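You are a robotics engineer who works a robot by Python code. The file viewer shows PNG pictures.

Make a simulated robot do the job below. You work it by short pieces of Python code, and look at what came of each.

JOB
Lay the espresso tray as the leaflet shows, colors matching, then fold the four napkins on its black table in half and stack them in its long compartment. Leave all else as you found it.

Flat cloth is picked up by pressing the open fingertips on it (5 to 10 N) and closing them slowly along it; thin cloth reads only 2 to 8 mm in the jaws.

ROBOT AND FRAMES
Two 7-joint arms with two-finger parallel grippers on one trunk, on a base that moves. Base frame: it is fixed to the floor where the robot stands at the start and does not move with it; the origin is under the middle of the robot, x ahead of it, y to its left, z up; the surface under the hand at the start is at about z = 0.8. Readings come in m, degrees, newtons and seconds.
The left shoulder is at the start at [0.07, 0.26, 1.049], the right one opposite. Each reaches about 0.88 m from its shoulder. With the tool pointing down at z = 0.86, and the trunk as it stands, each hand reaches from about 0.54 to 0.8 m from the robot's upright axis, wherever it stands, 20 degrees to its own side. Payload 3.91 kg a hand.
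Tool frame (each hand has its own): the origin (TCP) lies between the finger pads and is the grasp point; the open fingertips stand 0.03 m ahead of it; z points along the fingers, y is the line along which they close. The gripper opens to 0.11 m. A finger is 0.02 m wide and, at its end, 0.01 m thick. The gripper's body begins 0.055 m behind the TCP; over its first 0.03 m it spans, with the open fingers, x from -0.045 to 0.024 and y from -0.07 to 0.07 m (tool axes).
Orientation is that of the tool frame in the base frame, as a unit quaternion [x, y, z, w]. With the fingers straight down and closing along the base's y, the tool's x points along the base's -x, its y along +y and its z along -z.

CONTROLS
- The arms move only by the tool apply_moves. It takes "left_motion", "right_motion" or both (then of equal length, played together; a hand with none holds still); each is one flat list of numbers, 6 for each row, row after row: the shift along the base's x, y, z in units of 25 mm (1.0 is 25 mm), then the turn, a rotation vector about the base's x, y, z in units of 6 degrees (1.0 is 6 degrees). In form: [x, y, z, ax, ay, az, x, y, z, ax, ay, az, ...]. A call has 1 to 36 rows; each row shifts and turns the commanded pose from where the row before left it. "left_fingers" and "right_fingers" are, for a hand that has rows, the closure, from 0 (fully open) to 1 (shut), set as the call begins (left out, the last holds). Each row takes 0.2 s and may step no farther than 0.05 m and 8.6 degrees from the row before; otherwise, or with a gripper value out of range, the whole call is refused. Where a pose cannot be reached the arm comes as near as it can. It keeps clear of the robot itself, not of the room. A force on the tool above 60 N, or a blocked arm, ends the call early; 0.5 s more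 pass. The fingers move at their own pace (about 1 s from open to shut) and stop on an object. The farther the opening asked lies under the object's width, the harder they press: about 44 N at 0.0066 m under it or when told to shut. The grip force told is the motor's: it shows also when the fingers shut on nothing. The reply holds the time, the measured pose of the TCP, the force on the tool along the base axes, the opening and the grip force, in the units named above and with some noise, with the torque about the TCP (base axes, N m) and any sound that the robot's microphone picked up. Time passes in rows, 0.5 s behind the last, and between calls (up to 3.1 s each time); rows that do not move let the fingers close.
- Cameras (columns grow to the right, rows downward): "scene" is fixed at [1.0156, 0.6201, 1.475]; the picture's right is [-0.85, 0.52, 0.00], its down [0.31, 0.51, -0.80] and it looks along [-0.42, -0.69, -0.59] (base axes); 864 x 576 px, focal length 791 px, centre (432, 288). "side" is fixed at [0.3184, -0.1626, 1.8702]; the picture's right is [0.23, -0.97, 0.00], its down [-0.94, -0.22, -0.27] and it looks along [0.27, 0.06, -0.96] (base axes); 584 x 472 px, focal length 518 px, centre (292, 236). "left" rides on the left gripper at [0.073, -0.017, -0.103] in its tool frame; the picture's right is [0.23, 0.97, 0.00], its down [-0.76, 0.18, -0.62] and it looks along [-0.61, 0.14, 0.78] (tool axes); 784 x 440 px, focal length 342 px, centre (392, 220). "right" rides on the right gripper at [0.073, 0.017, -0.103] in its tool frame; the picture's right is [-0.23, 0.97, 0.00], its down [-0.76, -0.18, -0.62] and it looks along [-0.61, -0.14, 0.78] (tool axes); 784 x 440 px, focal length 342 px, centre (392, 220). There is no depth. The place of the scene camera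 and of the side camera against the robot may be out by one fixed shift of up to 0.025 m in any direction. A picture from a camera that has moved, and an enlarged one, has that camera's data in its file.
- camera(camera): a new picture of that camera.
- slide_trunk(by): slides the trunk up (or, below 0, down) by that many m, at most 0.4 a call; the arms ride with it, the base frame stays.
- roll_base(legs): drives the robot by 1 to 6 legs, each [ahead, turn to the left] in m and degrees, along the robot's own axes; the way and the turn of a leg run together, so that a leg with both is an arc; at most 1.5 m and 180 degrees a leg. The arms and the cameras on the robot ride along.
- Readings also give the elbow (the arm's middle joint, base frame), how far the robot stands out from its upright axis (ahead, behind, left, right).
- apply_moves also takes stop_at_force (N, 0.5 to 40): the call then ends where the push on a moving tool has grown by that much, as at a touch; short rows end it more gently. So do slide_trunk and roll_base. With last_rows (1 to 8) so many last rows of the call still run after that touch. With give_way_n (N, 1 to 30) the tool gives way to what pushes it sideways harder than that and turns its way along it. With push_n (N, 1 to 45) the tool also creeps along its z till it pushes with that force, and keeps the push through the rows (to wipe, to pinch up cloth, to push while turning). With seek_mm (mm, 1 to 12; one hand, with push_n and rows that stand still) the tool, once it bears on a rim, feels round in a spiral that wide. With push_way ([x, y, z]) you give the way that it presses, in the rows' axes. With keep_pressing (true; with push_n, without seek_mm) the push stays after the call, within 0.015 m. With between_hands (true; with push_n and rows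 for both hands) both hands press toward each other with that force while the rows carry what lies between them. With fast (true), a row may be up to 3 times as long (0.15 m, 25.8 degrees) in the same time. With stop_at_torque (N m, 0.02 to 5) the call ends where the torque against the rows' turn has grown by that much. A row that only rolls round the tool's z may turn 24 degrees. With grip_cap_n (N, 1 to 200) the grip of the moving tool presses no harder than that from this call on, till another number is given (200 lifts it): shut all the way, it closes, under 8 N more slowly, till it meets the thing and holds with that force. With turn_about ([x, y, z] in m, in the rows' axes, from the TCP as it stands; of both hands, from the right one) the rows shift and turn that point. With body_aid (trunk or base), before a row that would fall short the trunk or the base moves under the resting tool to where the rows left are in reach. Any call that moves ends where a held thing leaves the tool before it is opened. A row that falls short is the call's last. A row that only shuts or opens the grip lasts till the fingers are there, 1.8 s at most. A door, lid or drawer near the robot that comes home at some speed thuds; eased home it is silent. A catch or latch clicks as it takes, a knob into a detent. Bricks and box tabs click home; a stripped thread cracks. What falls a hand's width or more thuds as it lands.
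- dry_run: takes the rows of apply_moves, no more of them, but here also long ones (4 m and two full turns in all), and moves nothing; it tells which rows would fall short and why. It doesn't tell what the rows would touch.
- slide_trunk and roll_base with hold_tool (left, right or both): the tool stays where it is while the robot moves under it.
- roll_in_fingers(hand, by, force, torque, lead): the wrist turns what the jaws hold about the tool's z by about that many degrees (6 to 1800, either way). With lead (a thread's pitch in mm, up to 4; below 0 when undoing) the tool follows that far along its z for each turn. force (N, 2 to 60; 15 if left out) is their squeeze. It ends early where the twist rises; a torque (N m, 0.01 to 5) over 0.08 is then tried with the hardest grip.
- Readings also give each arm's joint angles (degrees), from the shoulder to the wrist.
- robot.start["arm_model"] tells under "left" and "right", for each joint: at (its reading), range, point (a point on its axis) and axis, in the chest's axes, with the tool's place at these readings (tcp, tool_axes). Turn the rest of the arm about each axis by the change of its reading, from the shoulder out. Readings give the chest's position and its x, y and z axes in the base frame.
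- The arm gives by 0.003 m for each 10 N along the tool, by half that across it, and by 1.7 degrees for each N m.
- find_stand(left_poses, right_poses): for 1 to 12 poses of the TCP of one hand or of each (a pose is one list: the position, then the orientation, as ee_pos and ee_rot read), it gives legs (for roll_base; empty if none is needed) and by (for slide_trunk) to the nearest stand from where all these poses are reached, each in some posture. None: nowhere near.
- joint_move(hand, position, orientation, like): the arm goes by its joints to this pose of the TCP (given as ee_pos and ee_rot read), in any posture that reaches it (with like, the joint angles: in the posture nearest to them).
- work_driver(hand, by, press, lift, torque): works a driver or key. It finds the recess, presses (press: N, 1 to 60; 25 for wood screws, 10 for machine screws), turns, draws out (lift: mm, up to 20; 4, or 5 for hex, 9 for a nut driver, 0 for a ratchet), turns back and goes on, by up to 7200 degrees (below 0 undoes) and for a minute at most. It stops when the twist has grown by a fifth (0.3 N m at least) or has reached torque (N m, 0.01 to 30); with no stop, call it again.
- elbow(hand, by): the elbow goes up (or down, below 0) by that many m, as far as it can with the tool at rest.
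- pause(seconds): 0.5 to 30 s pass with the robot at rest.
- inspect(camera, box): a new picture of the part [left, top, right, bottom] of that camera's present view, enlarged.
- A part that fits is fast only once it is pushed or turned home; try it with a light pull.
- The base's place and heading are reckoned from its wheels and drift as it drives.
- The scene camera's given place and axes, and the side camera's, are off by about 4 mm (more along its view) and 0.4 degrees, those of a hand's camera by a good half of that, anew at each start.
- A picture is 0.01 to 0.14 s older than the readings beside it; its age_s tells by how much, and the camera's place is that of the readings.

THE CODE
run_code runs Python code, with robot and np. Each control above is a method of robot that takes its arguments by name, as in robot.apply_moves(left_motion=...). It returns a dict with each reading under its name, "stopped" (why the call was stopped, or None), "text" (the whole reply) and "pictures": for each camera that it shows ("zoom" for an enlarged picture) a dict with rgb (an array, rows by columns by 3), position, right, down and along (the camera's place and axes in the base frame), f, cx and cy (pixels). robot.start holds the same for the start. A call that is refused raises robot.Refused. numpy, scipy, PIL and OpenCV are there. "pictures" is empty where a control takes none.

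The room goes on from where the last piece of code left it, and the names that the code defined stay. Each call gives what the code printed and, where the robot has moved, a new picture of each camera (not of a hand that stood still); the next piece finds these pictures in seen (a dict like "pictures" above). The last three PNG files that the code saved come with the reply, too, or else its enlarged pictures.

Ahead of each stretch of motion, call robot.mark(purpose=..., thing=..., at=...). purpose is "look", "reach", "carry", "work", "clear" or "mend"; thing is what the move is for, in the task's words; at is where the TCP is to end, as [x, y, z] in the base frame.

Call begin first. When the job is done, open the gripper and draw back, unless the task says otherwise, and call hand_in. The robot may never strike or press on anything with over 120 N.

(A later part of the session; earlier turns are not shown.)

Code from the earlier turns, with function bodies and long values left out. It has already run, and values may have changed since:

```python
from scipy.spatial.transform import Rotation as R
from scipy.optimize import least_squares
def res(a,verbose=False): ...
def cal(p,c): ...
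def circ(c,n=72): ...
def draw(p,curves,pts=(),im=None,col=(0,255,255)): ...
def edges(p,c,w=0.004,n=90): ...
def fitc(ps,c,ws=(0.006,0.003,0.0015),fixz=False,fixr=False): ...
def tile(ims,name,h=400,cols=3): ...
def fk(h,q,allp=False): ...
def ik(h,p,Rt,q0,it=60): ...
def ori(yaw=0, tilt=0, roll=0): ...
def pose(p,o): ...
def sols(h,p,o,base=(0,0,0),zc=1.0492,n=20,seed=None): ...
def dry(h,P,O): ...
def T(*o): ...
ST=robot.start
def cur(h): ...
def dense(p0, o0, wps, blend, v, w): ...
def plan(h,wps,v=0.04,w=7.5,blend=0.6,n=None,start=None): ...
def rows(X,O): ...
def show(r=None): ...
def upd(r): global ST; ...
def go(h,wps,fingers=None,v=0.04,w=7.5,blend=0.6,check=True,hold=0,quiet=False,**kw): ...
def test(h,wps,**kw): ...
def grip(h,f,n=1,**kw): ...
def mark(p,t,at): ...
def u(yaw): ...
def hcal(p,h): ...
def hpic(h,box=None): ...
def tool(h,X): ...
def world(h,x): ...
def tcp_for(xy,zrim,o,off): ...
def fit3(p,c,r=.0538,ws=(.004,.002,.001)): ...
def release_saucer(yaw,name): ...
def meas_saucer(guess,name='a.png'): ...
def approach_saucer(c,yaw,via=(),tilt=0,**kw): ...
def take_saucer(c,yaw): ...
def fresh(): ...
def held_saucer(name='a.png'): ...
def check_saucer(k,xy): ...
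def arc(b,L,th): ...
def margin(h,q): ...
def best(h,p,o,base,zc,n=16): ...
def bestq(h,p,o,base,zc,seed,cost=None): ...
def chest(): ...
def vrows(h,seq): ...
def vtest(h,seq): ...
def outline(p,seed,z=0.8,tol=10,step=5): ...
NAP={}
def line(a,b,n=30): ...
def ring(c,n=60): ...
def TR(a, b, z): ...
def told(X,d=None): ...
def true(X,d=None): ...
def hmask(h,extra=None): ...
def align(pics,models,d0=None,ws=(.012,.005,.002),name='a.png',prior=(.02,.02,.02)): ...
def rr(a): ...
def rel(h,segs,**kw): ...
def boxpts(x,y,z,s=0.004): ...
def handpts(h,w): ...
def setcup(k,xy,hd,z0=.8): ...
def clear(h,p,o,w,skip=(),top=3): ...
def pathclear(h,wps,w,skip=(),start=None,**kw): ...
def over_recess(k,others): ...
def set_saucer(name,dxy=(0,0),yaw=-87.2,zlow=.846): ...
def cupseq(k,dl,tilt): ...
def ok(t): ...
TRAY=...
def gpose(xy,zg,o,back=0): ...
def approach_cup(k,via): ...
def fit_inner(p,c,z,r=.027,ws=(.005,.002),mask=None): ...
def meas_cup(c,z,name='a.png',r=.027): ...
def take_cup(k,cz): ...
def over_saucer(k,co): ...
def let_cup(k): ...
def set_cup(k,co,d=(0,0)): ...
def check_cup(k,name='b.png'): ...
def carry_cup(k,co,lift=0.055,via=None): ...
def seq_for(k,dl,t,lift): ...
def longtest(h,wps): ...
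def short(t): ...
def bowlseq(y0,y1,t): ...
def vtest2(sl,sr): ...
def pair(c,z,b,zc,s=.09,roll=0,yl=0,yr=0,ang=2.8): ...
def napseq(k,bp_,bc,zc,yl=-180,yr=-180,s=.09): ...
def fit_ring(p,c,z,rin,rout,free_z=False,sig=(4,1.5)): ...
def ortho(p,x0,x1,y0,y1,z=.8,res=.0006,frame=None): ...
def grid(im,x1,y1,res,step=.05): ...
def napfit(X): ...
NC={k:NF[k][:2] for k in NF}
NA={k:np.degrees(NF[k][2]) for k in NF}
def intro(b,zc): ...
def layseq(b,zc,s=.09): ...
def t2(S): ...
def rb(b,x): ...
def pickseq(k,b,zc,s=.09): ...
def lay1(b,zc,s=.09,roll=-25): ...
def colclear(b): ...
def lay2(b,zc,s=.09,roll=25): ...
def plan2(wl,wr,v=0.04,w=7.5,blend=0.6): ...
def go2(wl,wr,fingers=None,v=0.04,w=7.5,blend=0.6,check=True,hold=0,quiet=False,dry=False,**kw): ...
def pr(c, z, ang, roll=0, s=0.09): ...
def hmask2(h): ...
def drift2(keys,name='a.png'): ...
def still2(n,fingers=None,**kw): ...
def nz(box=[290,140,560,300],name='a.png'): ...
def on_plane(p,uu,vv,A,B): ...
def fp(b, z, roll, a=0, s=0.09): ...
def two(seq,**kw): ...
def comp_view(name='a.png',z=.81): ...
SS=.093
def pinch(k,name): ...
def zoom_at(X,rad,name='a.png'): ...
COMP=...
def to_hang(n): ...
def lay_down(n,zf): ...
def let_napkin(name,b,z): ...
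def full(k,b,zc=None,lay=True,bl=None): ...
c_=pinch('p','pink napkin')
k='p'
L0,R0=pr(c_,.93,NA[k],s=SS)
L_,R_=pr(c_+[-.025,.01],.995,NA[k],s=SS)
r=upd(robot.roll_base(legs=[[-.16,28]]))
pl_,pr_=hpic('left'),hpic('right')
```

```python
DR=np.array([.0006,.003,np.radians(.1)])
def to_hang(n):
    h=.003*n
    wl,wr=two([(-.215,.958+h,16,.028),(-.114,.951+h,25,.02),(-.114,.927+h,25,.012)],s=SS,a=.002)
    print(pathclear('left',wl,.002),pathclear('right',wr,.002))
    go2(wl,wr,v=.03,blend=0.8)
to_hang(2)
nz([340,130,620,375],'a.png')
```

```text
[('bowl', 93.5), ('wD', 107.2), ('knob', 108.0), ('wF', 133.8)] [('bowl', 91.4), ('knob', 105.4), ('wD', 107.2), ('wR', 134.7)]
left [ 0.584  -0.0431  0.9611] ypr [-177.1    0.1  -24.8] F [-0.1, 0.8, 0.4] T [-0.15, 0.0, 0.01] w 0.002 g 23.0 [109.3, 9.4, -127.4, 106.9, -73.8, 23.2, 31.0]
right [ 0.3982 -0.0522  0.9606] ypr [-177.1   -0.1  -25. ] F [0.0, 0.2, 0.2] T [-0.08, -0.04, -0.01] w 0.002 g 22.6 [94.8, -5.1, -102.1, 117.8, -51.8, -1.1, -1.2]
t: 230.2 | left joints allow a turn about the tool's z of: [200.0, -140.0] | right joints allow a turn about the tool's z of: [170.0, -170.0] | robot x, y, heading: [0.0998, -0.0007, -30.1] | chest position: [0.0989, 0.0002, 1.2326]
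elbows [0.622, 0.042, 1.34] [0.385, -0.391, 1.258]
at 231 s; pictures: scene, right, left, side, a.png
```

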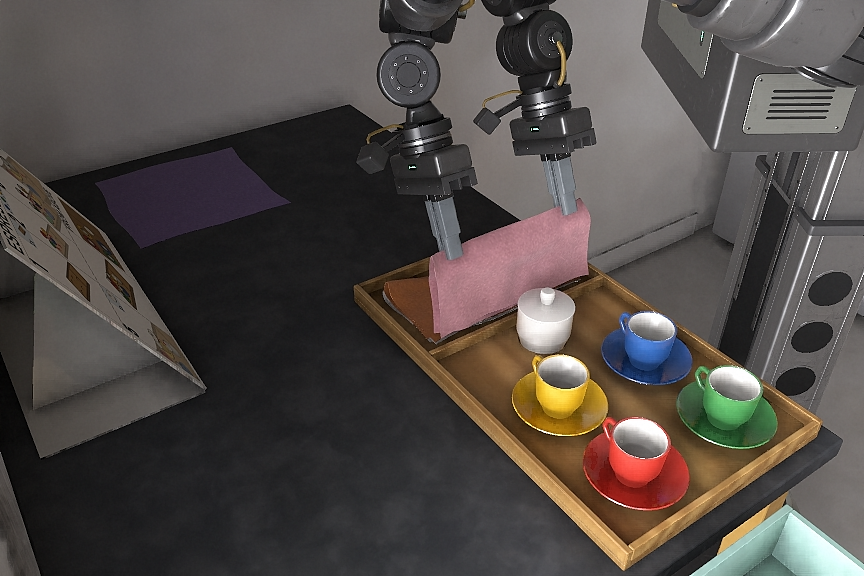

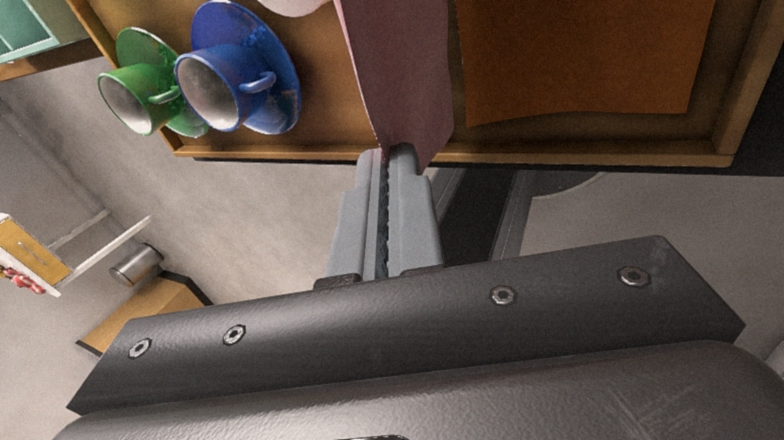

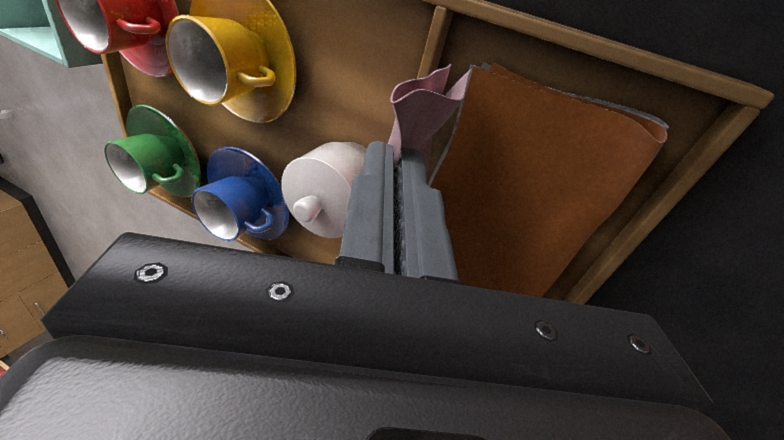

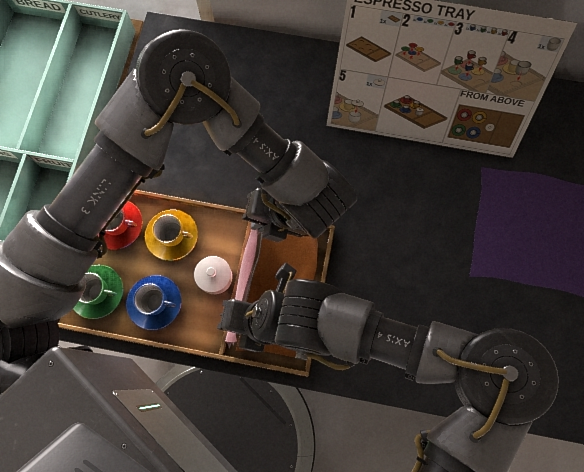

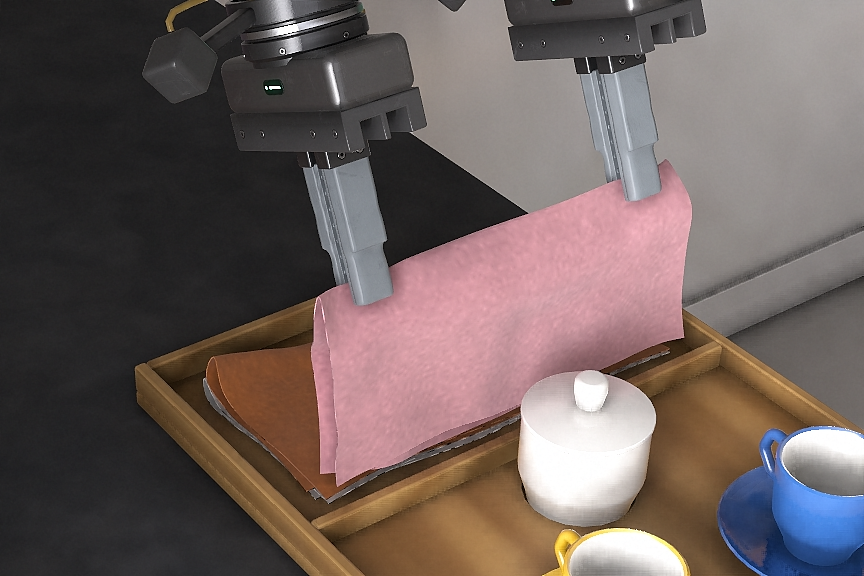

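```python
ps=nz([340,130,620,375],'a.png');pl_,pr_=hpic('left'),hpic('right')
def rayof(p,uv,t=False):
    d=np.array(p['along'])+(uv[0]-p['cx'])/p['f']*np.array(p['right'])+(uv[1]-p['cy'])/p['f']*np.array(p['down']);o=np.array(p['position'],float)
    if t: o2=true(o);d=true(o+d)-o2;o=o2
    return o,d/np.linalg.norm(d)
def tri2(rs):
    A=sum(np.eye(3)-np.outer(d,d) for o,d in rs);b=sum((np.eye(3)-np.outer(d,d))@o for o,d in rs);X=np.linalg.solve(A,b)
    e=[np.linalg.norm(np.cross(X-o,d)) for o,d in rs]
    Y=R.from_euler('z',-2.77,degrees=True).apply(X-[.4825,.0755,0]);return np.round(Y,4),np.round(np.array(e)*1e3,1)
print('near pink',tri2([rayof(ps,(683,338)),rayof(pr_,(453,130),1)]))
print('near orange',tri2([rayof(ps,(668,349)),rayof(pr_,(468,125),1)]))
print('far pink 1',tri2([rayof(ps,(337,487)),rayof(pl_,(451,66),1)]))
print('far pink 2',tri2([rayof(ps,(321,473)),rayof(pl_,(472,68),1)]))
print('far orange',tri2([rayof(ps,(328,499)),rayof(pl_,(474,66),1)]))
print('loop top',tri2([rayof(ps,(214,356)),rayof(pl_,(662,141),1)]))
z1=robot.inspect(camera='left',box=[380,30,560,160])['pictures']['zoom'];z2=robot.inspect(camera='right',box=[370,50,550,180])['pictures']['zoom']
tile([z1['rgb'],z2['rgb']],'b.png',h=500)
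```

```text
near pink (array([-0.131 , -0.1021,  0.8246]), array([2.4, 2.4]))
near orange (array([-0.1311, -0.1108,  0.8125]), array([0.4, 0.4]))
far pink 1 (array([ 0.1195, -0.1014,  0.8284]), array([1., 1.]))
far pink 2 (array([ 0.122 , -0.1145,  0.8299]), array([0.1, 0.1]))
far orange (array([ 0.1194, -0.1121,  0.8118]), array([0.4, 0.4]))
loop top (array([ 0.1216, -0.2256,  0.8416]), array([0.5, 0.5]))
at 231 s; pictures: a.png, b.png
```

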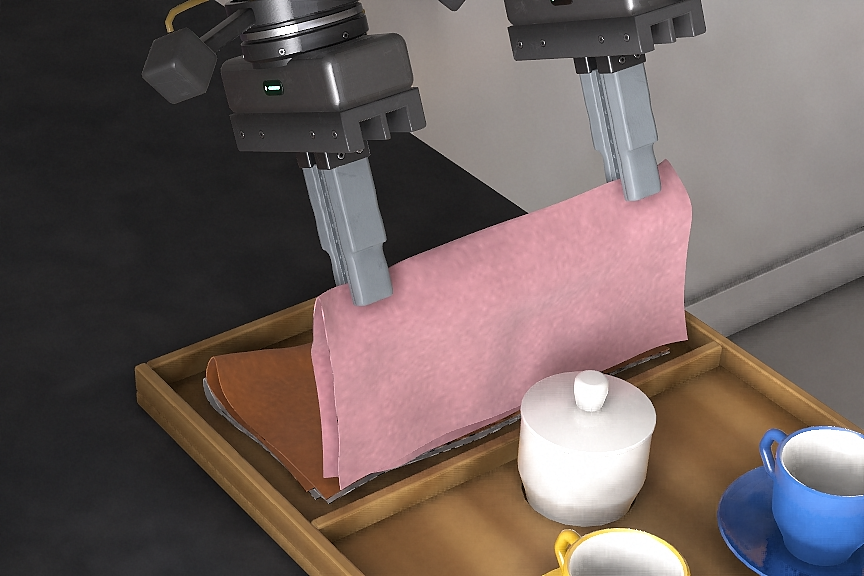

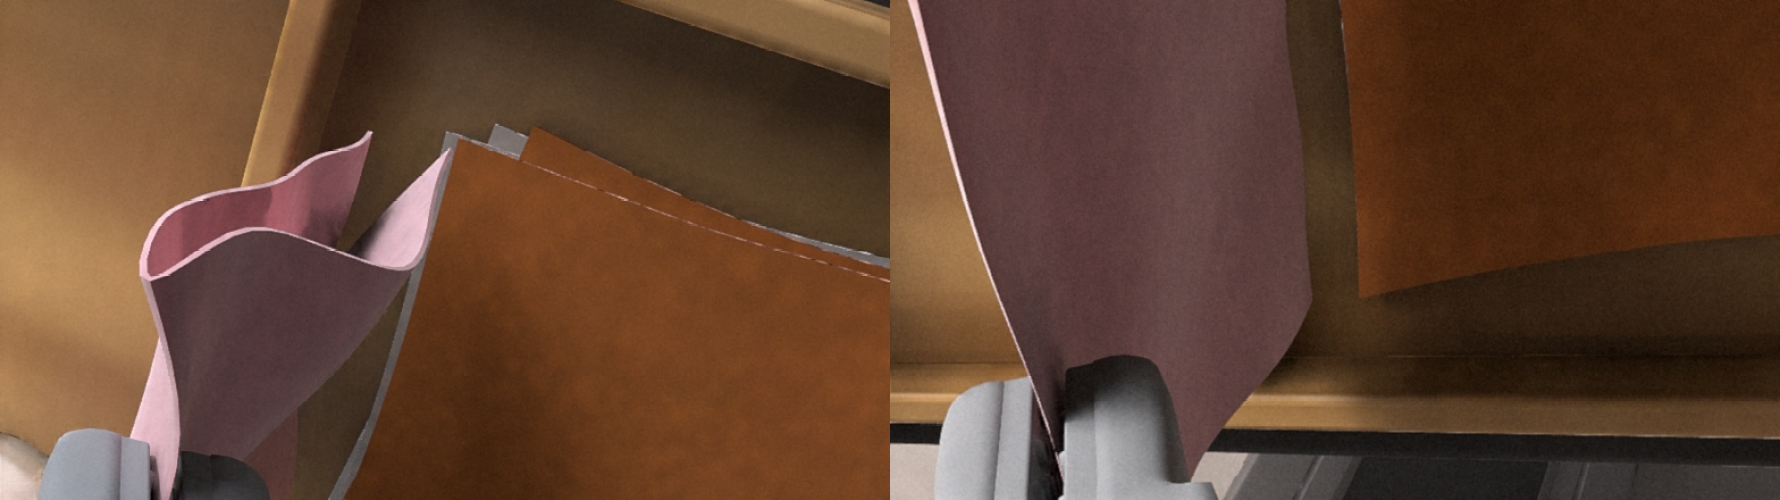

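```python
def lay_down(n,zf):
    h=.003*n
    l2,r2=two([(-.126,.914+h,25,.008),(-.171,.878+h,25,.012),(-.205,.838+h,25,.011),(-.2175,zf,25,.007)],s=SS,a=.002)
    go2(l2,r2,blend=0.6)
lay_down(2,.831)
comp_view()
```

```text
left [ 0.5894 -0.1466  0.8578] ypr [-177.1    0.1  -24.8] F [-0.1, 0.7, 0.1] T [-0.11, 0.01, 0.01] w 0.002 g 22.5 [94.9, -8.5, -134.7, 74.1, -70.7, 26.9, 20.9]
right [ 0.4037 -0.1553  0.8586] ypr [-177.1    0.1  -25. ] F [0.0, 0.4, 0.9] T [-0.12, -0.03, -0.01] w 0.002 g 22.1 [84.9, 8.9, -113.4, 112.9, -46.1, -4.3, -24.1]
t: 234.5 | left joints allow a turn about the tool's z of: [200.0, -150.0] | right joints allow a turn about the tool's z of: [200.0, -150.0] | robot x, y, heading: [0.0998, -0.0007, -30.1] | chest position: [0.0988, 0.0004, 1.2328]
elbows [0.572, -0.062, 1.243] [0.34, -0.474, 1.187]
at 235 s; pictures: scene, right, left, side, a.png
```

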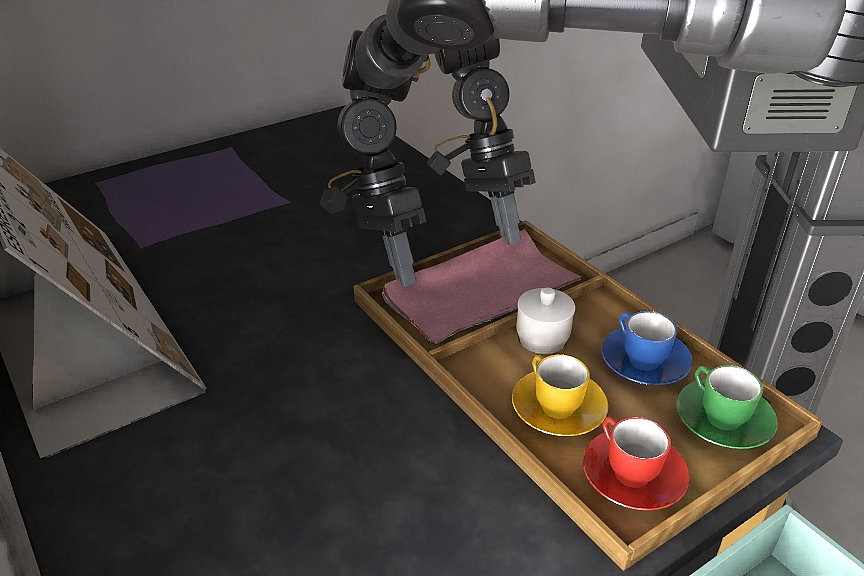

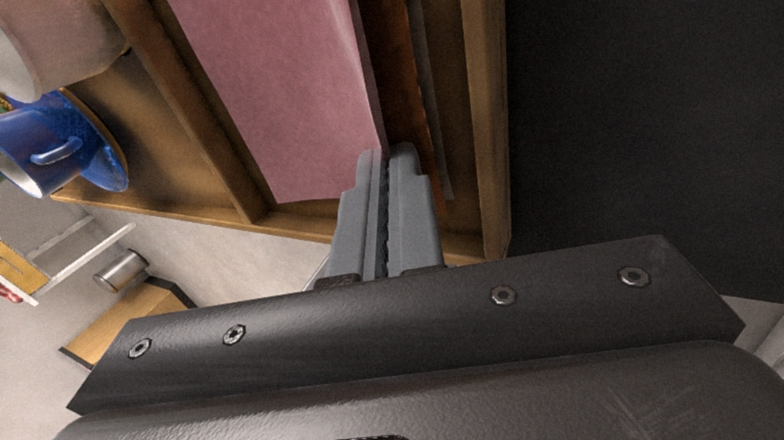

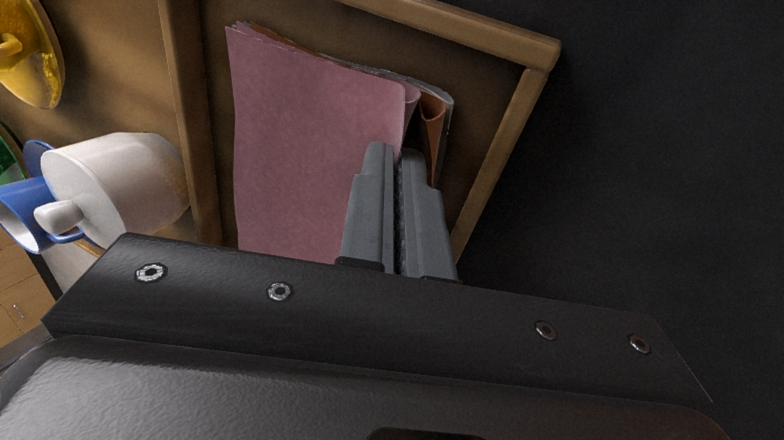

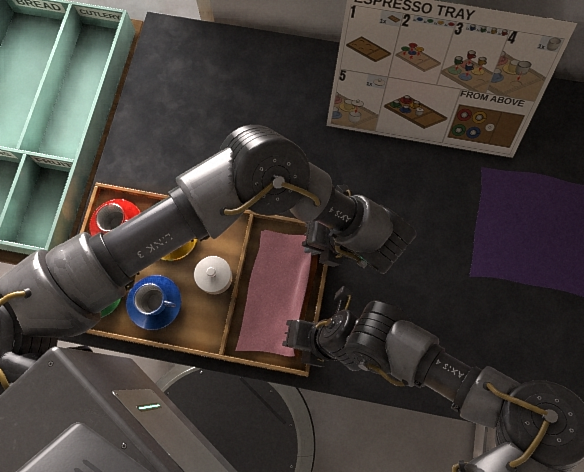

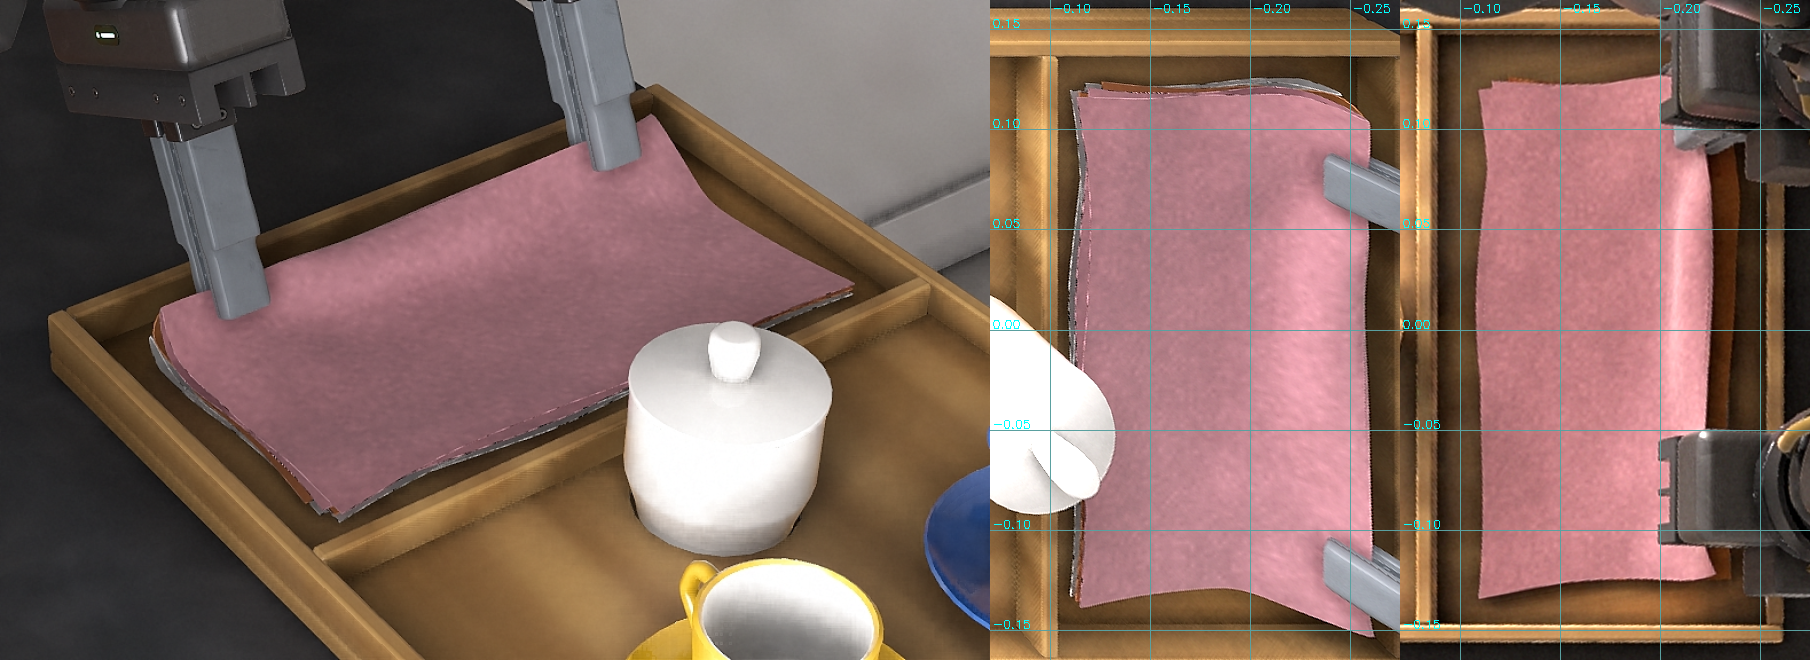

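```python
p=cal(robot.camera(camera='scene')['pictures']['scene'],'scene')
def onz(p,uv,z):
    o,d=rayof(p,uv);return o+d*(z-o[2])/d[2]
for uv in[(606,273),(696,233)]:print('baseboard',onz(p,uv,0))
for uv in[(50,181),(230,135),(350,105)]:print('table end',onz(p,uv,.8))
X=NAP['v'][0];print(X.min(0),X.max(0))
bC=tuple(ST['robot x, y, heading'])
for b in [(.255,-.245,-45),(.265,-.245,-45),(.265,-.23,-46),(.26,-.26,-43),(.25,-.26,-44),(.245,-.25,-46),(.255,-.235,-47),(.26,-.25,-41),(.26,-.25,-48)]:
    print(b,colclear(b)[0],t2(full('v',b))[:150])
```

```text
baseboard [-0.5509 -0.8472  0.    ]
baseboard [-0.9797 -0.8665  0.    ]
table end [ 0.9463 -0.765   0.8   ]
table end [ 0.6131 -0.7777  0.8   ]
table end [ 0.3494 -0.7847  0.8   ]
[ 0.6167 -0.7282  0.8   ] [ 0.8826 -0.4664  0.8   ]
(0.255, -0.245, -45) 0.04 ok
(0.265, -0.245, -45) 0.03 ok
(0.265, -0.23, -46) 0.027 ok
(0.26, -0.26, -43) 0.04 ok
(0.25, -0.26, -44) 0.048 ok
(0.245, -0.25, -46) 0.049 ok
(0.255, -0.235, -47) 0.036 ok
(0.26, -0.25, -41) 0.043 ok
(0.26, -0.25, -48) 0.03 ok
at 235 s; pictures: scene, side
```

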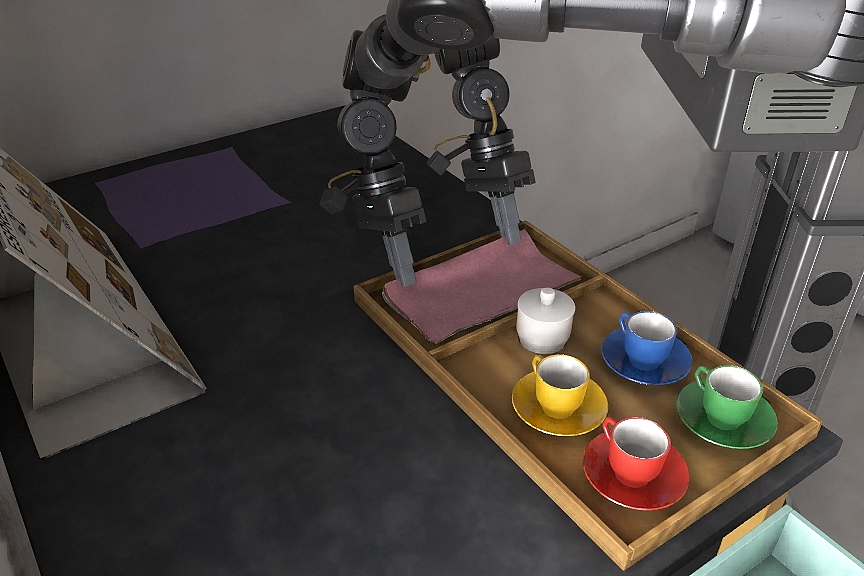

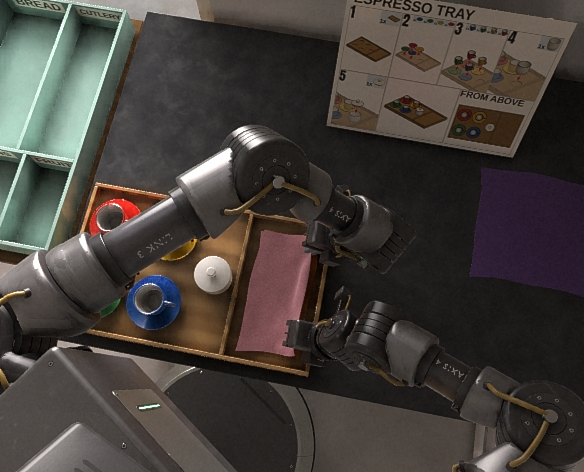

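```python
bV=(.26,-.235,-46)
def xfer(P,b_from,b_to):
    Rr=R.from_euler('z',b_to[2]-b_from[2],degrees=True)
    return np.r_[b_to[:2],0]+Rr.apply(P[0]-np.r_[b_from[:2],0]),Rr*P[1]
Lv,Rv=pr(NC['v']+[-.012,.012],.935,NA['v'],s=SS)
Lr,Rr_=xfer(Lv,bV,bC),xfer(Rv,bV,bC);print(Lr[0],Rr_[0])
wl,wr=two([(-.2295,.857,25,.012),(-.252,.892,18,.025)],s=SS,a=.002)
wl.append((*Lr,.03));wr.append((*Rr_,.03))
print(pathclear('left',wl,.018),pathclear('right',wr,.018))
go2(wl,wr,blend=.6,dry=True)
mark('clear','pink napkin',Lr[0])
still2(1,fingers=0.84)
go2(wl,wr,blend=.6)
print(ST['stands out'])
comp_view()
```

```text
[ 0.7474 -0.1752  0.935 ] [ 0.5701 -0.2315  0.935 ]
[('wR', 14.4), ('wF', 41.9), ('wD', 108.8), ('leaflet', 134.6)] [('wR', 15.2), ('wN', 46.2), ('wD', 108.3), ('wF', 110.9)]
12 rows; every row is in reach
left [ 0.5895 -0.1469  0.8577] ypr [-177.1    0.1  -24.8] F [-0.1, 0.5, 0.1] T [-0.07, -0.01, -0.01] w 0.018 g 0.1 [94.9, -8.5, -134.8, 74.1, -70.7, 26.9, 20.9]
right [ 0.4039 -0.1559  0.8584] ypr [-177.1    0.1  -25. ] F [-0.2, 0.4, 0.7] T [-0.1, -0.03, -0.02] w 0.018 g 0.0 [84.9, 8.9, -113.4, 112.8, -46.1, -4.3, -24.2]
t: 235.3 | left joints allow a turn about the tool's z of: [200.0, -150.0] | right joints allow a turn about the tool's z of: [200.0, -150.0] | robot x, y, heading: [0.0998, -0.0007, -30.1] | chest position: [0.0987, 0.0001, 1.2328]
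left [ 0.7472 -0.175   0.9354] ypr [-162.5    0.1   -0.3] F [0.2, 0.3, 0.0] T [-0.05, 0.03, 0.0] w 0.018 g 0.1 [100.3, 6.8, -128.9, 60.9, -60.9, 26.7, 14.8]
right [ 0.5699 -0.2321  0.9361] ypr [-162.5    0.2   -0.1] F [-0.4, 0.0, -0.2] T [-0.01, -0.07, -0.01] w 0.018 g 0.0 [102.4, -10.0, -120.0, 78.0, -60.5, 18.3, -47.9]
t: 238.2 | left joints allow a turn about the tool's z of: [200.0, -170.0] | right joints allow a turn about the tool's z of: [230.0, -140.0] | robot x, y, heading: [0.0998, -0.0007, -30.1] | chest position: [0.0984, -0.0001, 1.2339]
elbows [0.625, 0.021, 1.283] [0.389, -0.361, 1.298]
[0.71, 0.28, 0.36, 0.33]
at 238 s; pictures: scene, right, left, side, a.png
```

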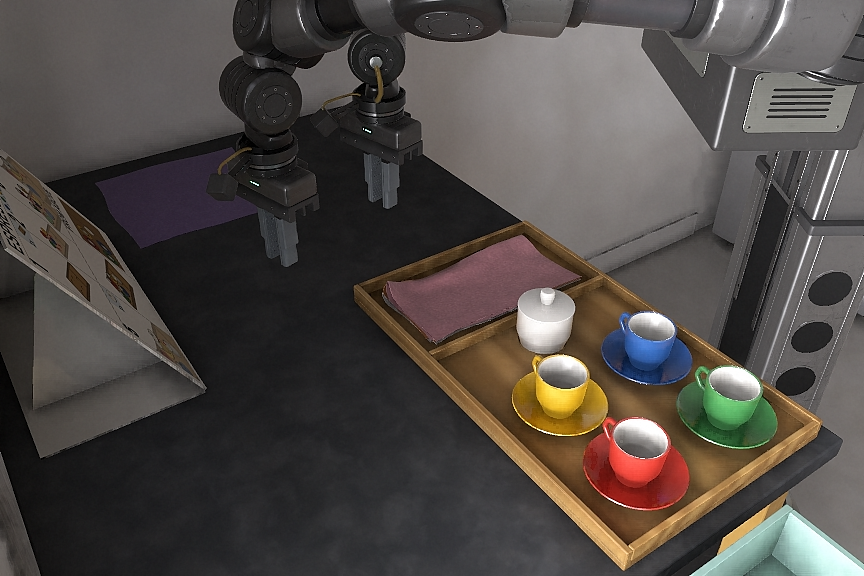

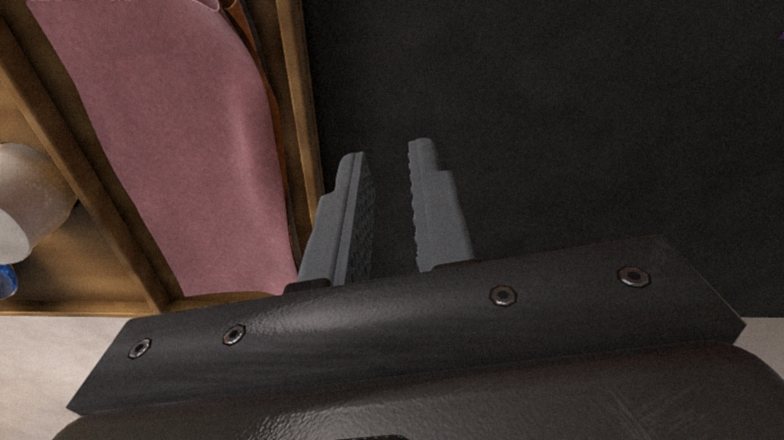

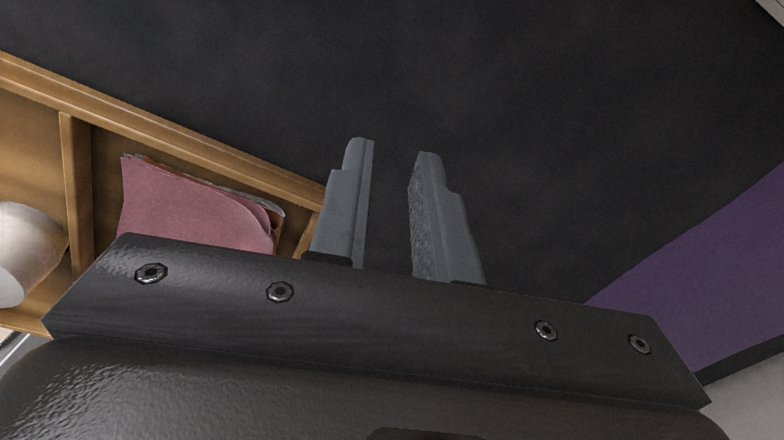

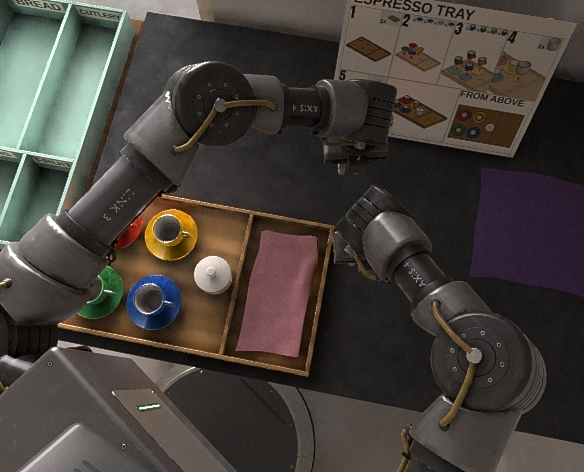

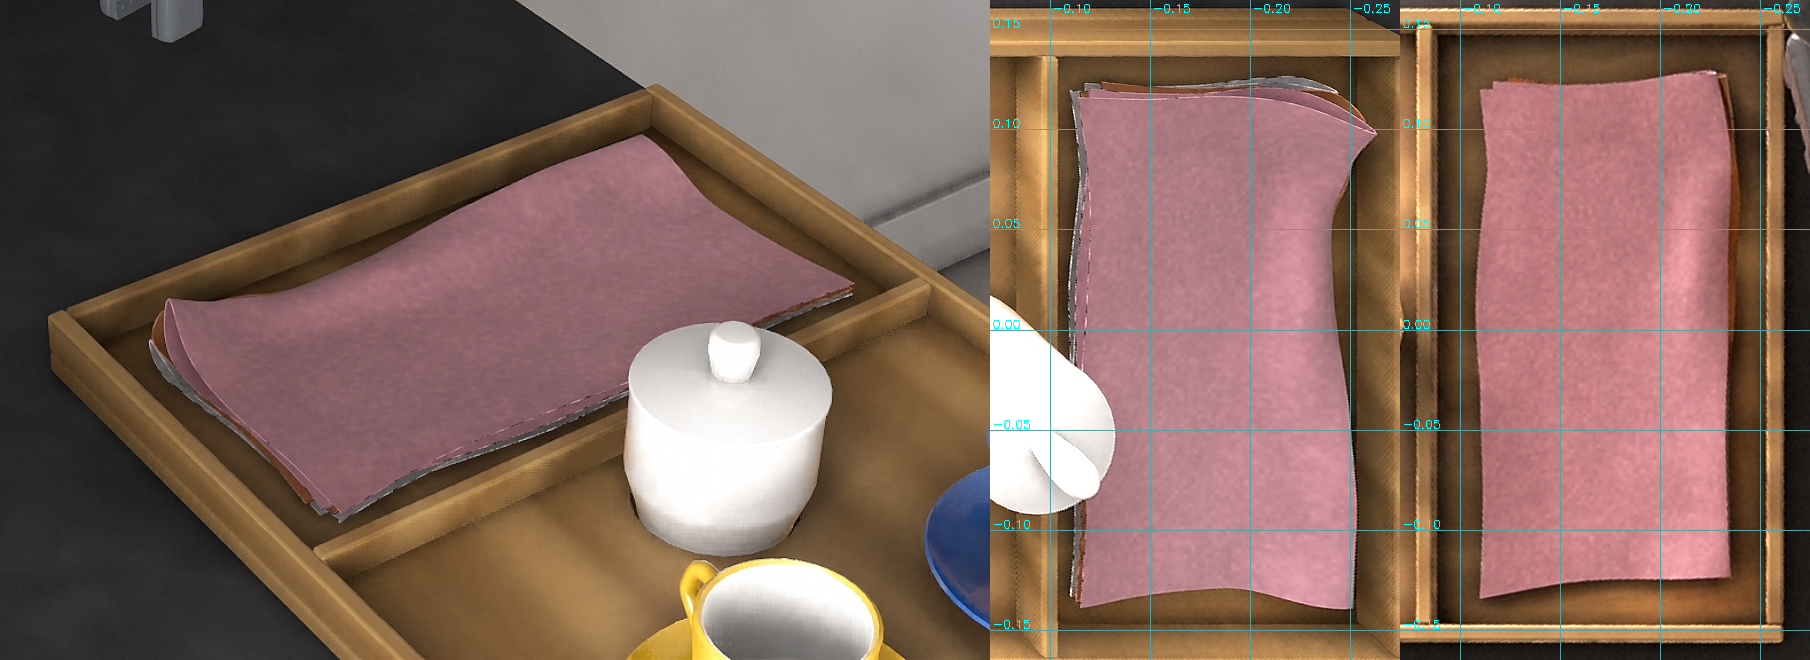

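```python
bC=tuple(ST['robot x, y, heading'])
def endof(b,legs):
    for L,th in legs:b=arc(b,L,th)
    return b
def solve_legs(b0,b1,L1):
    f=least_squares(lambda q:(np.array(endof(b0,[(L1,q[0]),(q[1],q[2])]))-b1)*[1,1,.01],[-30,.25,15]);return [[L1,f.x[0]],[f.x[1],f.x[2]]]
def drivecheck(b0,legs):
    pts={n:np.array(ST[n],float) for n in('left_ee_pos','right_ee_pos','left_elbow','right_elbow')}
    out={n:[] for n in pts};cc=[];b=b0
    for L,th in legs:
        for t in np.linspace(0,1,11):
            bb=arc(b,L*t,th*t);cc.append(colclear(bb)[0])
            for n,x in pts.items():out[n].append(xfer((x,R.identity()),b0,bb)[0])
        b=arc(b,L,th)
    print('col',min(cc),{n:(round(np.array(v)[:,0].max(),3),round(np.array(v)[:,1].min(),3)) for n,v in out.items()})
for bV in [(.26,-.235,-46),(.26,-.245,-45),(.255,-.25,-45)]:
  print(bV,t2(full('v',bV)))
  for L1 in(.03,.08,.12):
    lg=solve_legs(bC,bV,L1);print(np.round(lg,3).tolist());drivecheck(bC,lg)
```

```text
(0.26, -0.235, -46) ok
[[0.03, -36.823], [0.256, 20.923]]
col 0.033 {'left_ee_pos': (np.float64(0.835), np.float64(-0.583)), 'right_ee_pos': (np.float64(0.649), np.float64(-0.586)), 'left_elbow': (np.float64(0.771), np.float64(-0.358)), 'right_elbow': (np.float64(0.439), np.float64(-0.661))}
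[[0.08, -39.556], [0.207, 23.656]]
col 0.033 {'left_ee_pos': (np.float64(0.835), np.float64(-0.612)), 'right_ee_pos': (np.float64(0.649), np.float64(-0.587)), 'left_elbow': (np.float64(0.771), np.float64(-0.381)), 'right_elbow': (np.float64(0.439), np.float64(-0.661))}
[[0.12, -41.733], [0.169, 25.833]]
col 0.033 {'left_ee_pos': (np.float64(0.835), np.float64(-0.653)), 'right_ee_pos': (np.float64(0.649), np.float64(-0.598)), 'left_elbow': (np.float64(0.771), np.float64(-0.425)), 'right_elbow': (np.float64(0.439), np.float64(-0.661))}
(0.26, -0.245, -45) ok
[[0.03, -39.885], [0.265, 24.985]]
col 0.035 {'left_ee_pos': (np.float64(0.841), np.float64(-0.595)), 'right_ee_pos': (np.float64(0.655), np.float64(-0.589)), 'left_elbow': (np.float64(0.773), np.float64(-0.365)), 'right_elbow': (np.float64(0.447), np.float64(-0.668))}
[[0.08, -42.368], [0.217, 27.468]]
col 0.035 {'left_ee_pos': (np.float64(0.841), np.float64(-0.63)), 'right_ee_pos': (np.float64(0.655), np.float64(-0.594)), 'left_elbow': (np.float64(0.773), np.float64(-0.4)), 'right_elbow': (np.float64(0.447), np.float64(-0.668))}
[[0.12, -44.345], [0.178, 29.445]]
col 0.035 {'left_ee_pos': (np.float64(0.841), np.float64(-0.67)), 'right_ee_pos': (np.float64(0.655), np.float64(-0.608)), 'left_elbow': (np.float64(0.773), np.float64(-0.445)), 'right_elbow': (np.float64(0.447), np.float64(-0.668))}
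(0.255, -0.25, -45) ok
[[0.03, -42.575], [0.267, 27.675]]
col 0.04 {'left_ee_pos': (np.float64(0.836), np.float64(-0.609)), 'right_ee_pos': (np.float64(0.65), np.float64(-0.594)), 'left_elbow': (np.float64(0.768), np.float64(-0.379)), 'right_elbow': (np.float64(0.442), np.float64(-0.673))}
[[0.08, -45.037], [0.219, 30.137]]
col 0.04 {'left_ee_pos': (np.float64(0.836), np.float64(-0.647)), 'right_ee_pos': (np.float64(0.65), np.float64(-0.602)), 'left_elbow': (np.float64(0.768), np.float64(-0.419)), 'right_elbow': (np.float64(0.442), np.float64(-0.673))}
[[0.12, -46.997], [0.18, 32.097]]
col 0.04 {'left_ee_pos': (np.float64(0.836), np.float64(-0.687)), 'right_ee_pos': (np.float64(0.65), np.float64(-0.619)), 'left_elbow': (np.float64(0.768), np.float64(-0.464)), 'right_elbow': (np.float64(0.442), np.float64(-0.673))}
at 238 s; pictures: scene, side
```

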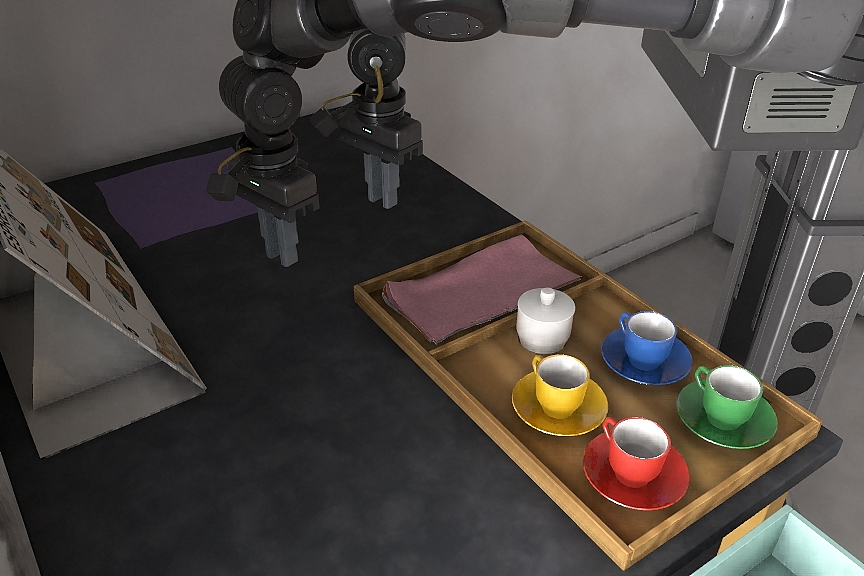

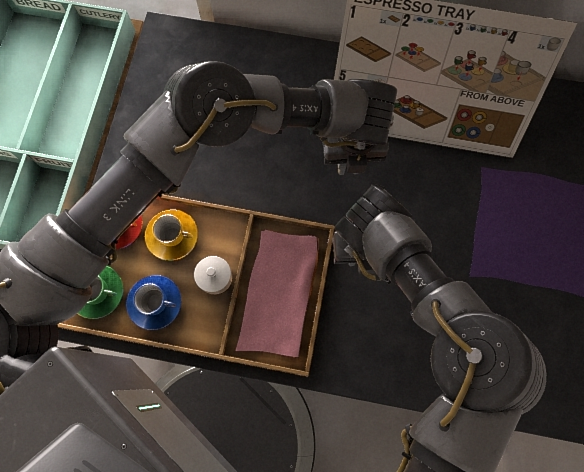

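```python
bV=(.259,-.243,-45.3);LG=[[round(float(a),4),round(float(b),2)] for a,b in solve_legs(bC,bV,.06)];print(LG)
L_,R_=pr(NC['v'],.885,NA['v'],s=SS)
mark('reach','purple napkin',L_[0])
r=upd(robot.roll_base(legs=LG));show(r);print(r['left_elbow'],r['right_elbow'])
assert not r['stopped']
bN=tuple(ST['robot x, y, heading']);print(t2(full('v',bN)),pathclear('left',[L_],.045))
go2([L_],[R_],fingers=0.59,v=.025)
DR=drift2('v')
```

```text
[[0.06, -41.06], [0.2336, 25.86]]
left [ 0.8319 -0.5831  0.936 ] ypr [-178.1    0.1   -0.3] F [0.1, 0.2, 0.0] T [-0.04, 0.01, 0.0] w 0.018 g 0.0 [100.4, 6.9, -128.7, 61.2, -61.0, 26.4, 14.9]
right [ 0.6467 -0.5904  0.9362] ypr [-178.1    0.3   -0.1] F [-0.4, 0.0, 0.2] T [-0.02, -0.05, -0.02] w 0.018 g 0.0 [102.3, -10.0, -119.9, 78.1, -60.5, 18.2, -47.8]
t: 242.6 | robot x, y, heading: [0.2514, -0.2415, -45.2] | chest position: [0.2537, -0.2422, 1.2339]
[0.768, -0.362, 1.283] [0.439, -0.668, 1.298]
ok [('leaflet', 22.2), ('wF', 397.1), ('wR', 397.1)]
left [ 0.848  -0.5919  0.885 ] ypr [-178.1    0.1    0.3] F [-0.2, 0.5, 0.1] T [-0.07, -0.02, 0.0] w 0.045 g 0.1 [91.1, 4.4, -125.2, 47.1, -63.1, 23.9, 5.5]
right [ 0.6623 -0.5976  0.8853] ypr [-177.9   -0.2    0.2] F [0.1, -0.1, 0.0] T [-0.01, -0.01, -0.01] w 0.045 g 0.1 [95.1, -13.3, -123.3, 67.8, -59.5, 17.0, -53.3]
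t: 244.7 | left joints allow a turn about the tool's z of: [190.0, -190.0] | right joints allow a turn about the tool's z of: [240.0, -130.0] | robot x, y, heading: [0.2514, -0.2415, -45.2] | chest position: [0.2548, -0.2426, 1.2385]
elbows [0.7579, -0.3771, 1.228] [0.453, -0.654, 1.254]
drift mm,mm,deg [-3.6  4.9] 0.54 n 57 med 0.19
drift mm,mm,deg [-1.6  7.2] 0.48 n 57 med 0.28
drift mm,mm,deg [2.4 7.6] -0.01 n 121 med 0.49
at 245 s; pictures: scene, right, left, side, a.png
```

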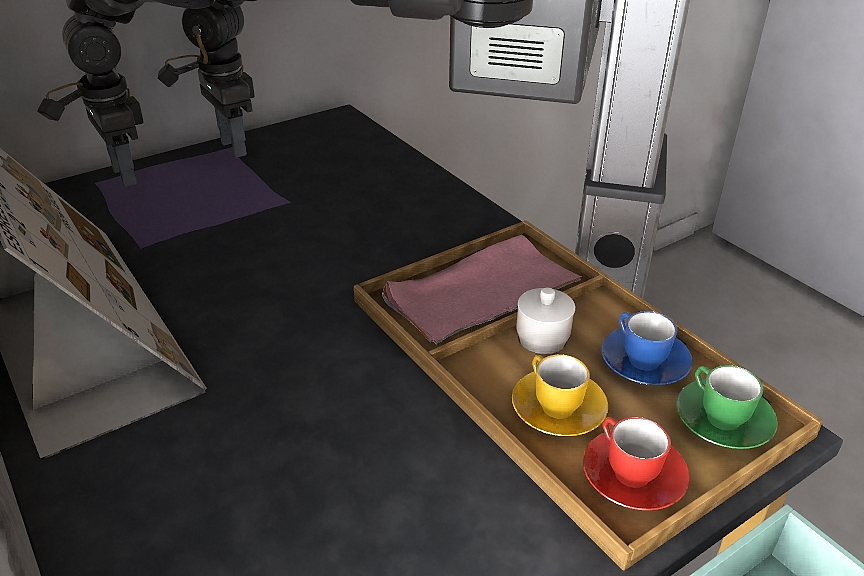

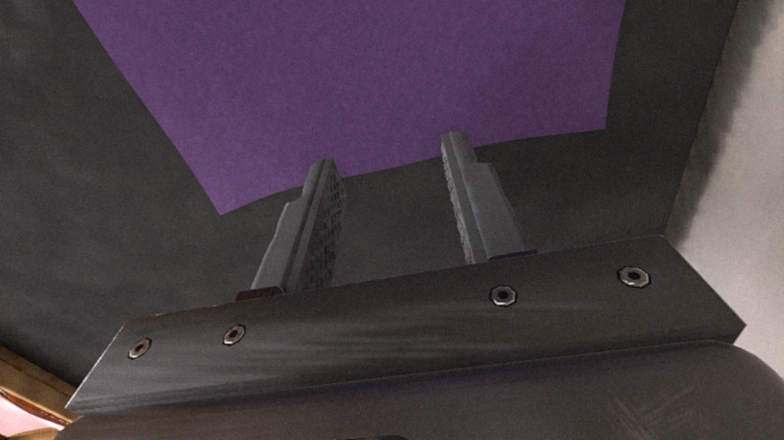

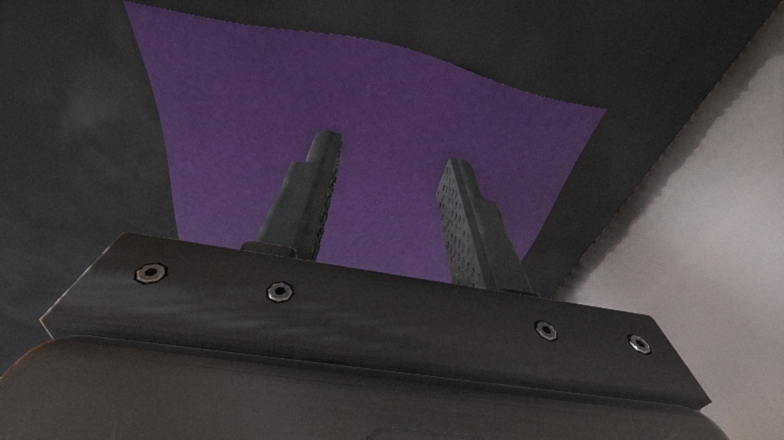

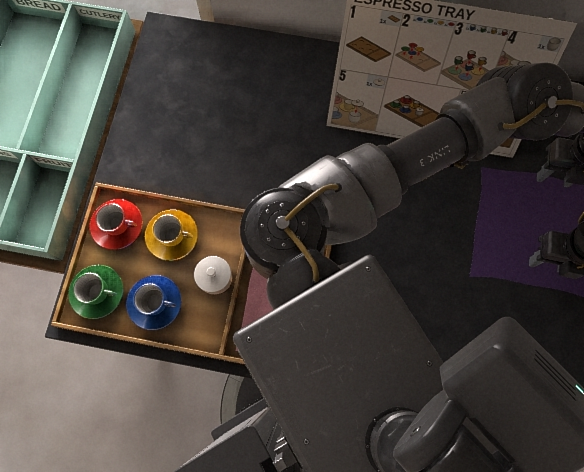

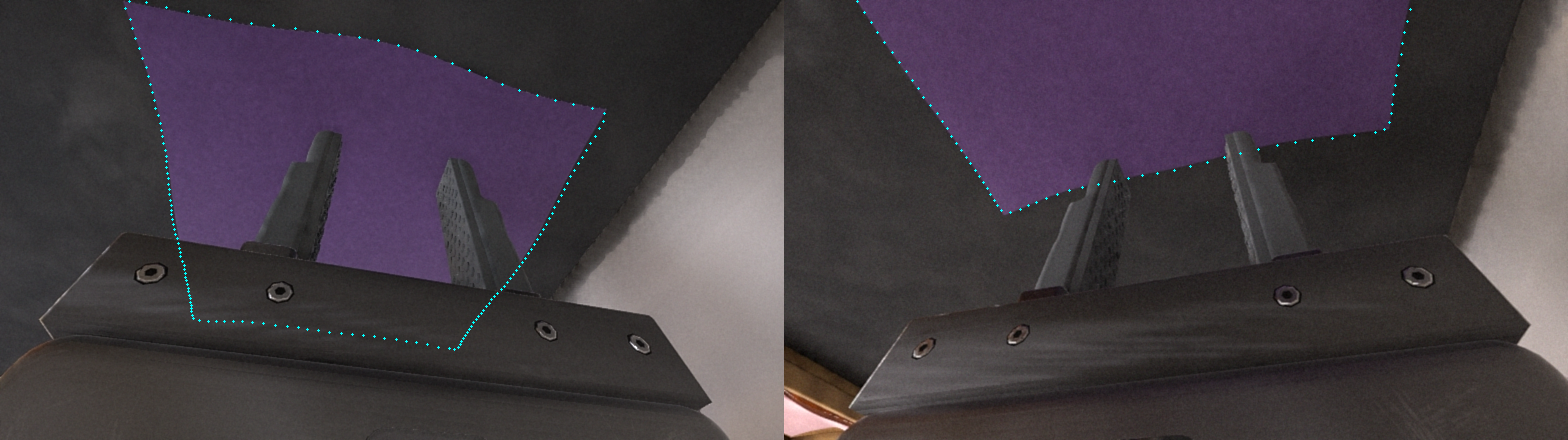

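```python
c=NC['v']+[.002,.001]
for z in(.836,.829,.822):
    L_,R_=pr(c,z,NA['v'],s=SS);go2([L_],[R_],dry=True,v=.02)
L_,R_=pr(c,.829,NA['v'],s=SS)
t=robot.dry_run(left_motion=rows(*plan2([L_],[R_],.02)[0]),right_motion=rows(*plan2([L_],[R_],.02)[1]))['text']
if 'every row' in t:
    c_=pinch('v','purple napkin')
```

```text
4 rows; every row is in reach
5 rows; every row is in reach
5 rows; every row is in reach
[('leaflet', 2.8), ('wF', 385.8), ('wR', 385.8)]
left [ 0.8494 -0.5868  0.8309] ypr [-178.5    0.    -0.1] F [-0.4, 1.8, 8.8] T [-0.11, 0.09, -0.03] w 0.045 g 0.1 [85.8, 2.3, -128.1, 40.5, -59.9, 25.1, 3.3]
right [ 0.663  -0.5917  0.8309] ypr [-178.4    0.1    0. ] F [0.1, -0.4, 7.0] T [-0.05, 0.02, 0.04] w 0.045 g 0.3 [88.2, -14.5, -122.9, 61.7, -59.9, 13.2, -56.8]
t: 247.3 | left joints allow a turn about the tool's z of: [190.0, -200.0] | right joints allow a turn about the tool's z of: [250.0, -130.0] | robot x, y, heading: [0.2514, -0.2415, -45.2] | chest position: [0.2533, -0.2413, 1.2297]
left [ 0.8492 -0.5863  0.831 ] ypr [-178.3   -0.2   -0.3] F [0.2, 1.8, 5.8] T [-0.01, -0.04, 0.02] w 0.002 g 22.4 [85.7, 2.1, -128.2, 39.9, -60.3, 25.5, 3.1]
right [ 0.6632 -0.5913  0.8309] ypr [-178.7   -0.1   -0.1] F [0.4, 0.2, 8.9] T [0.04, 0.04, 0.0] w 0.002 g 22.8 [88.1, -14.6, -122.8, 61.3, -60.1, 13.4, -56.6]
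t: 250.9 | left joints allow a turn about the tool's z of: [190.0, -200.0] | right joints allow a turn about the tool's z of: [250.0, -130.0] | robot x, y, heading: [0.2513, -0.2414, -45.2] | chest position: [0.2534, -0.2412, 1.2296]
at 251 s; pictures: scene, right, left, side
```

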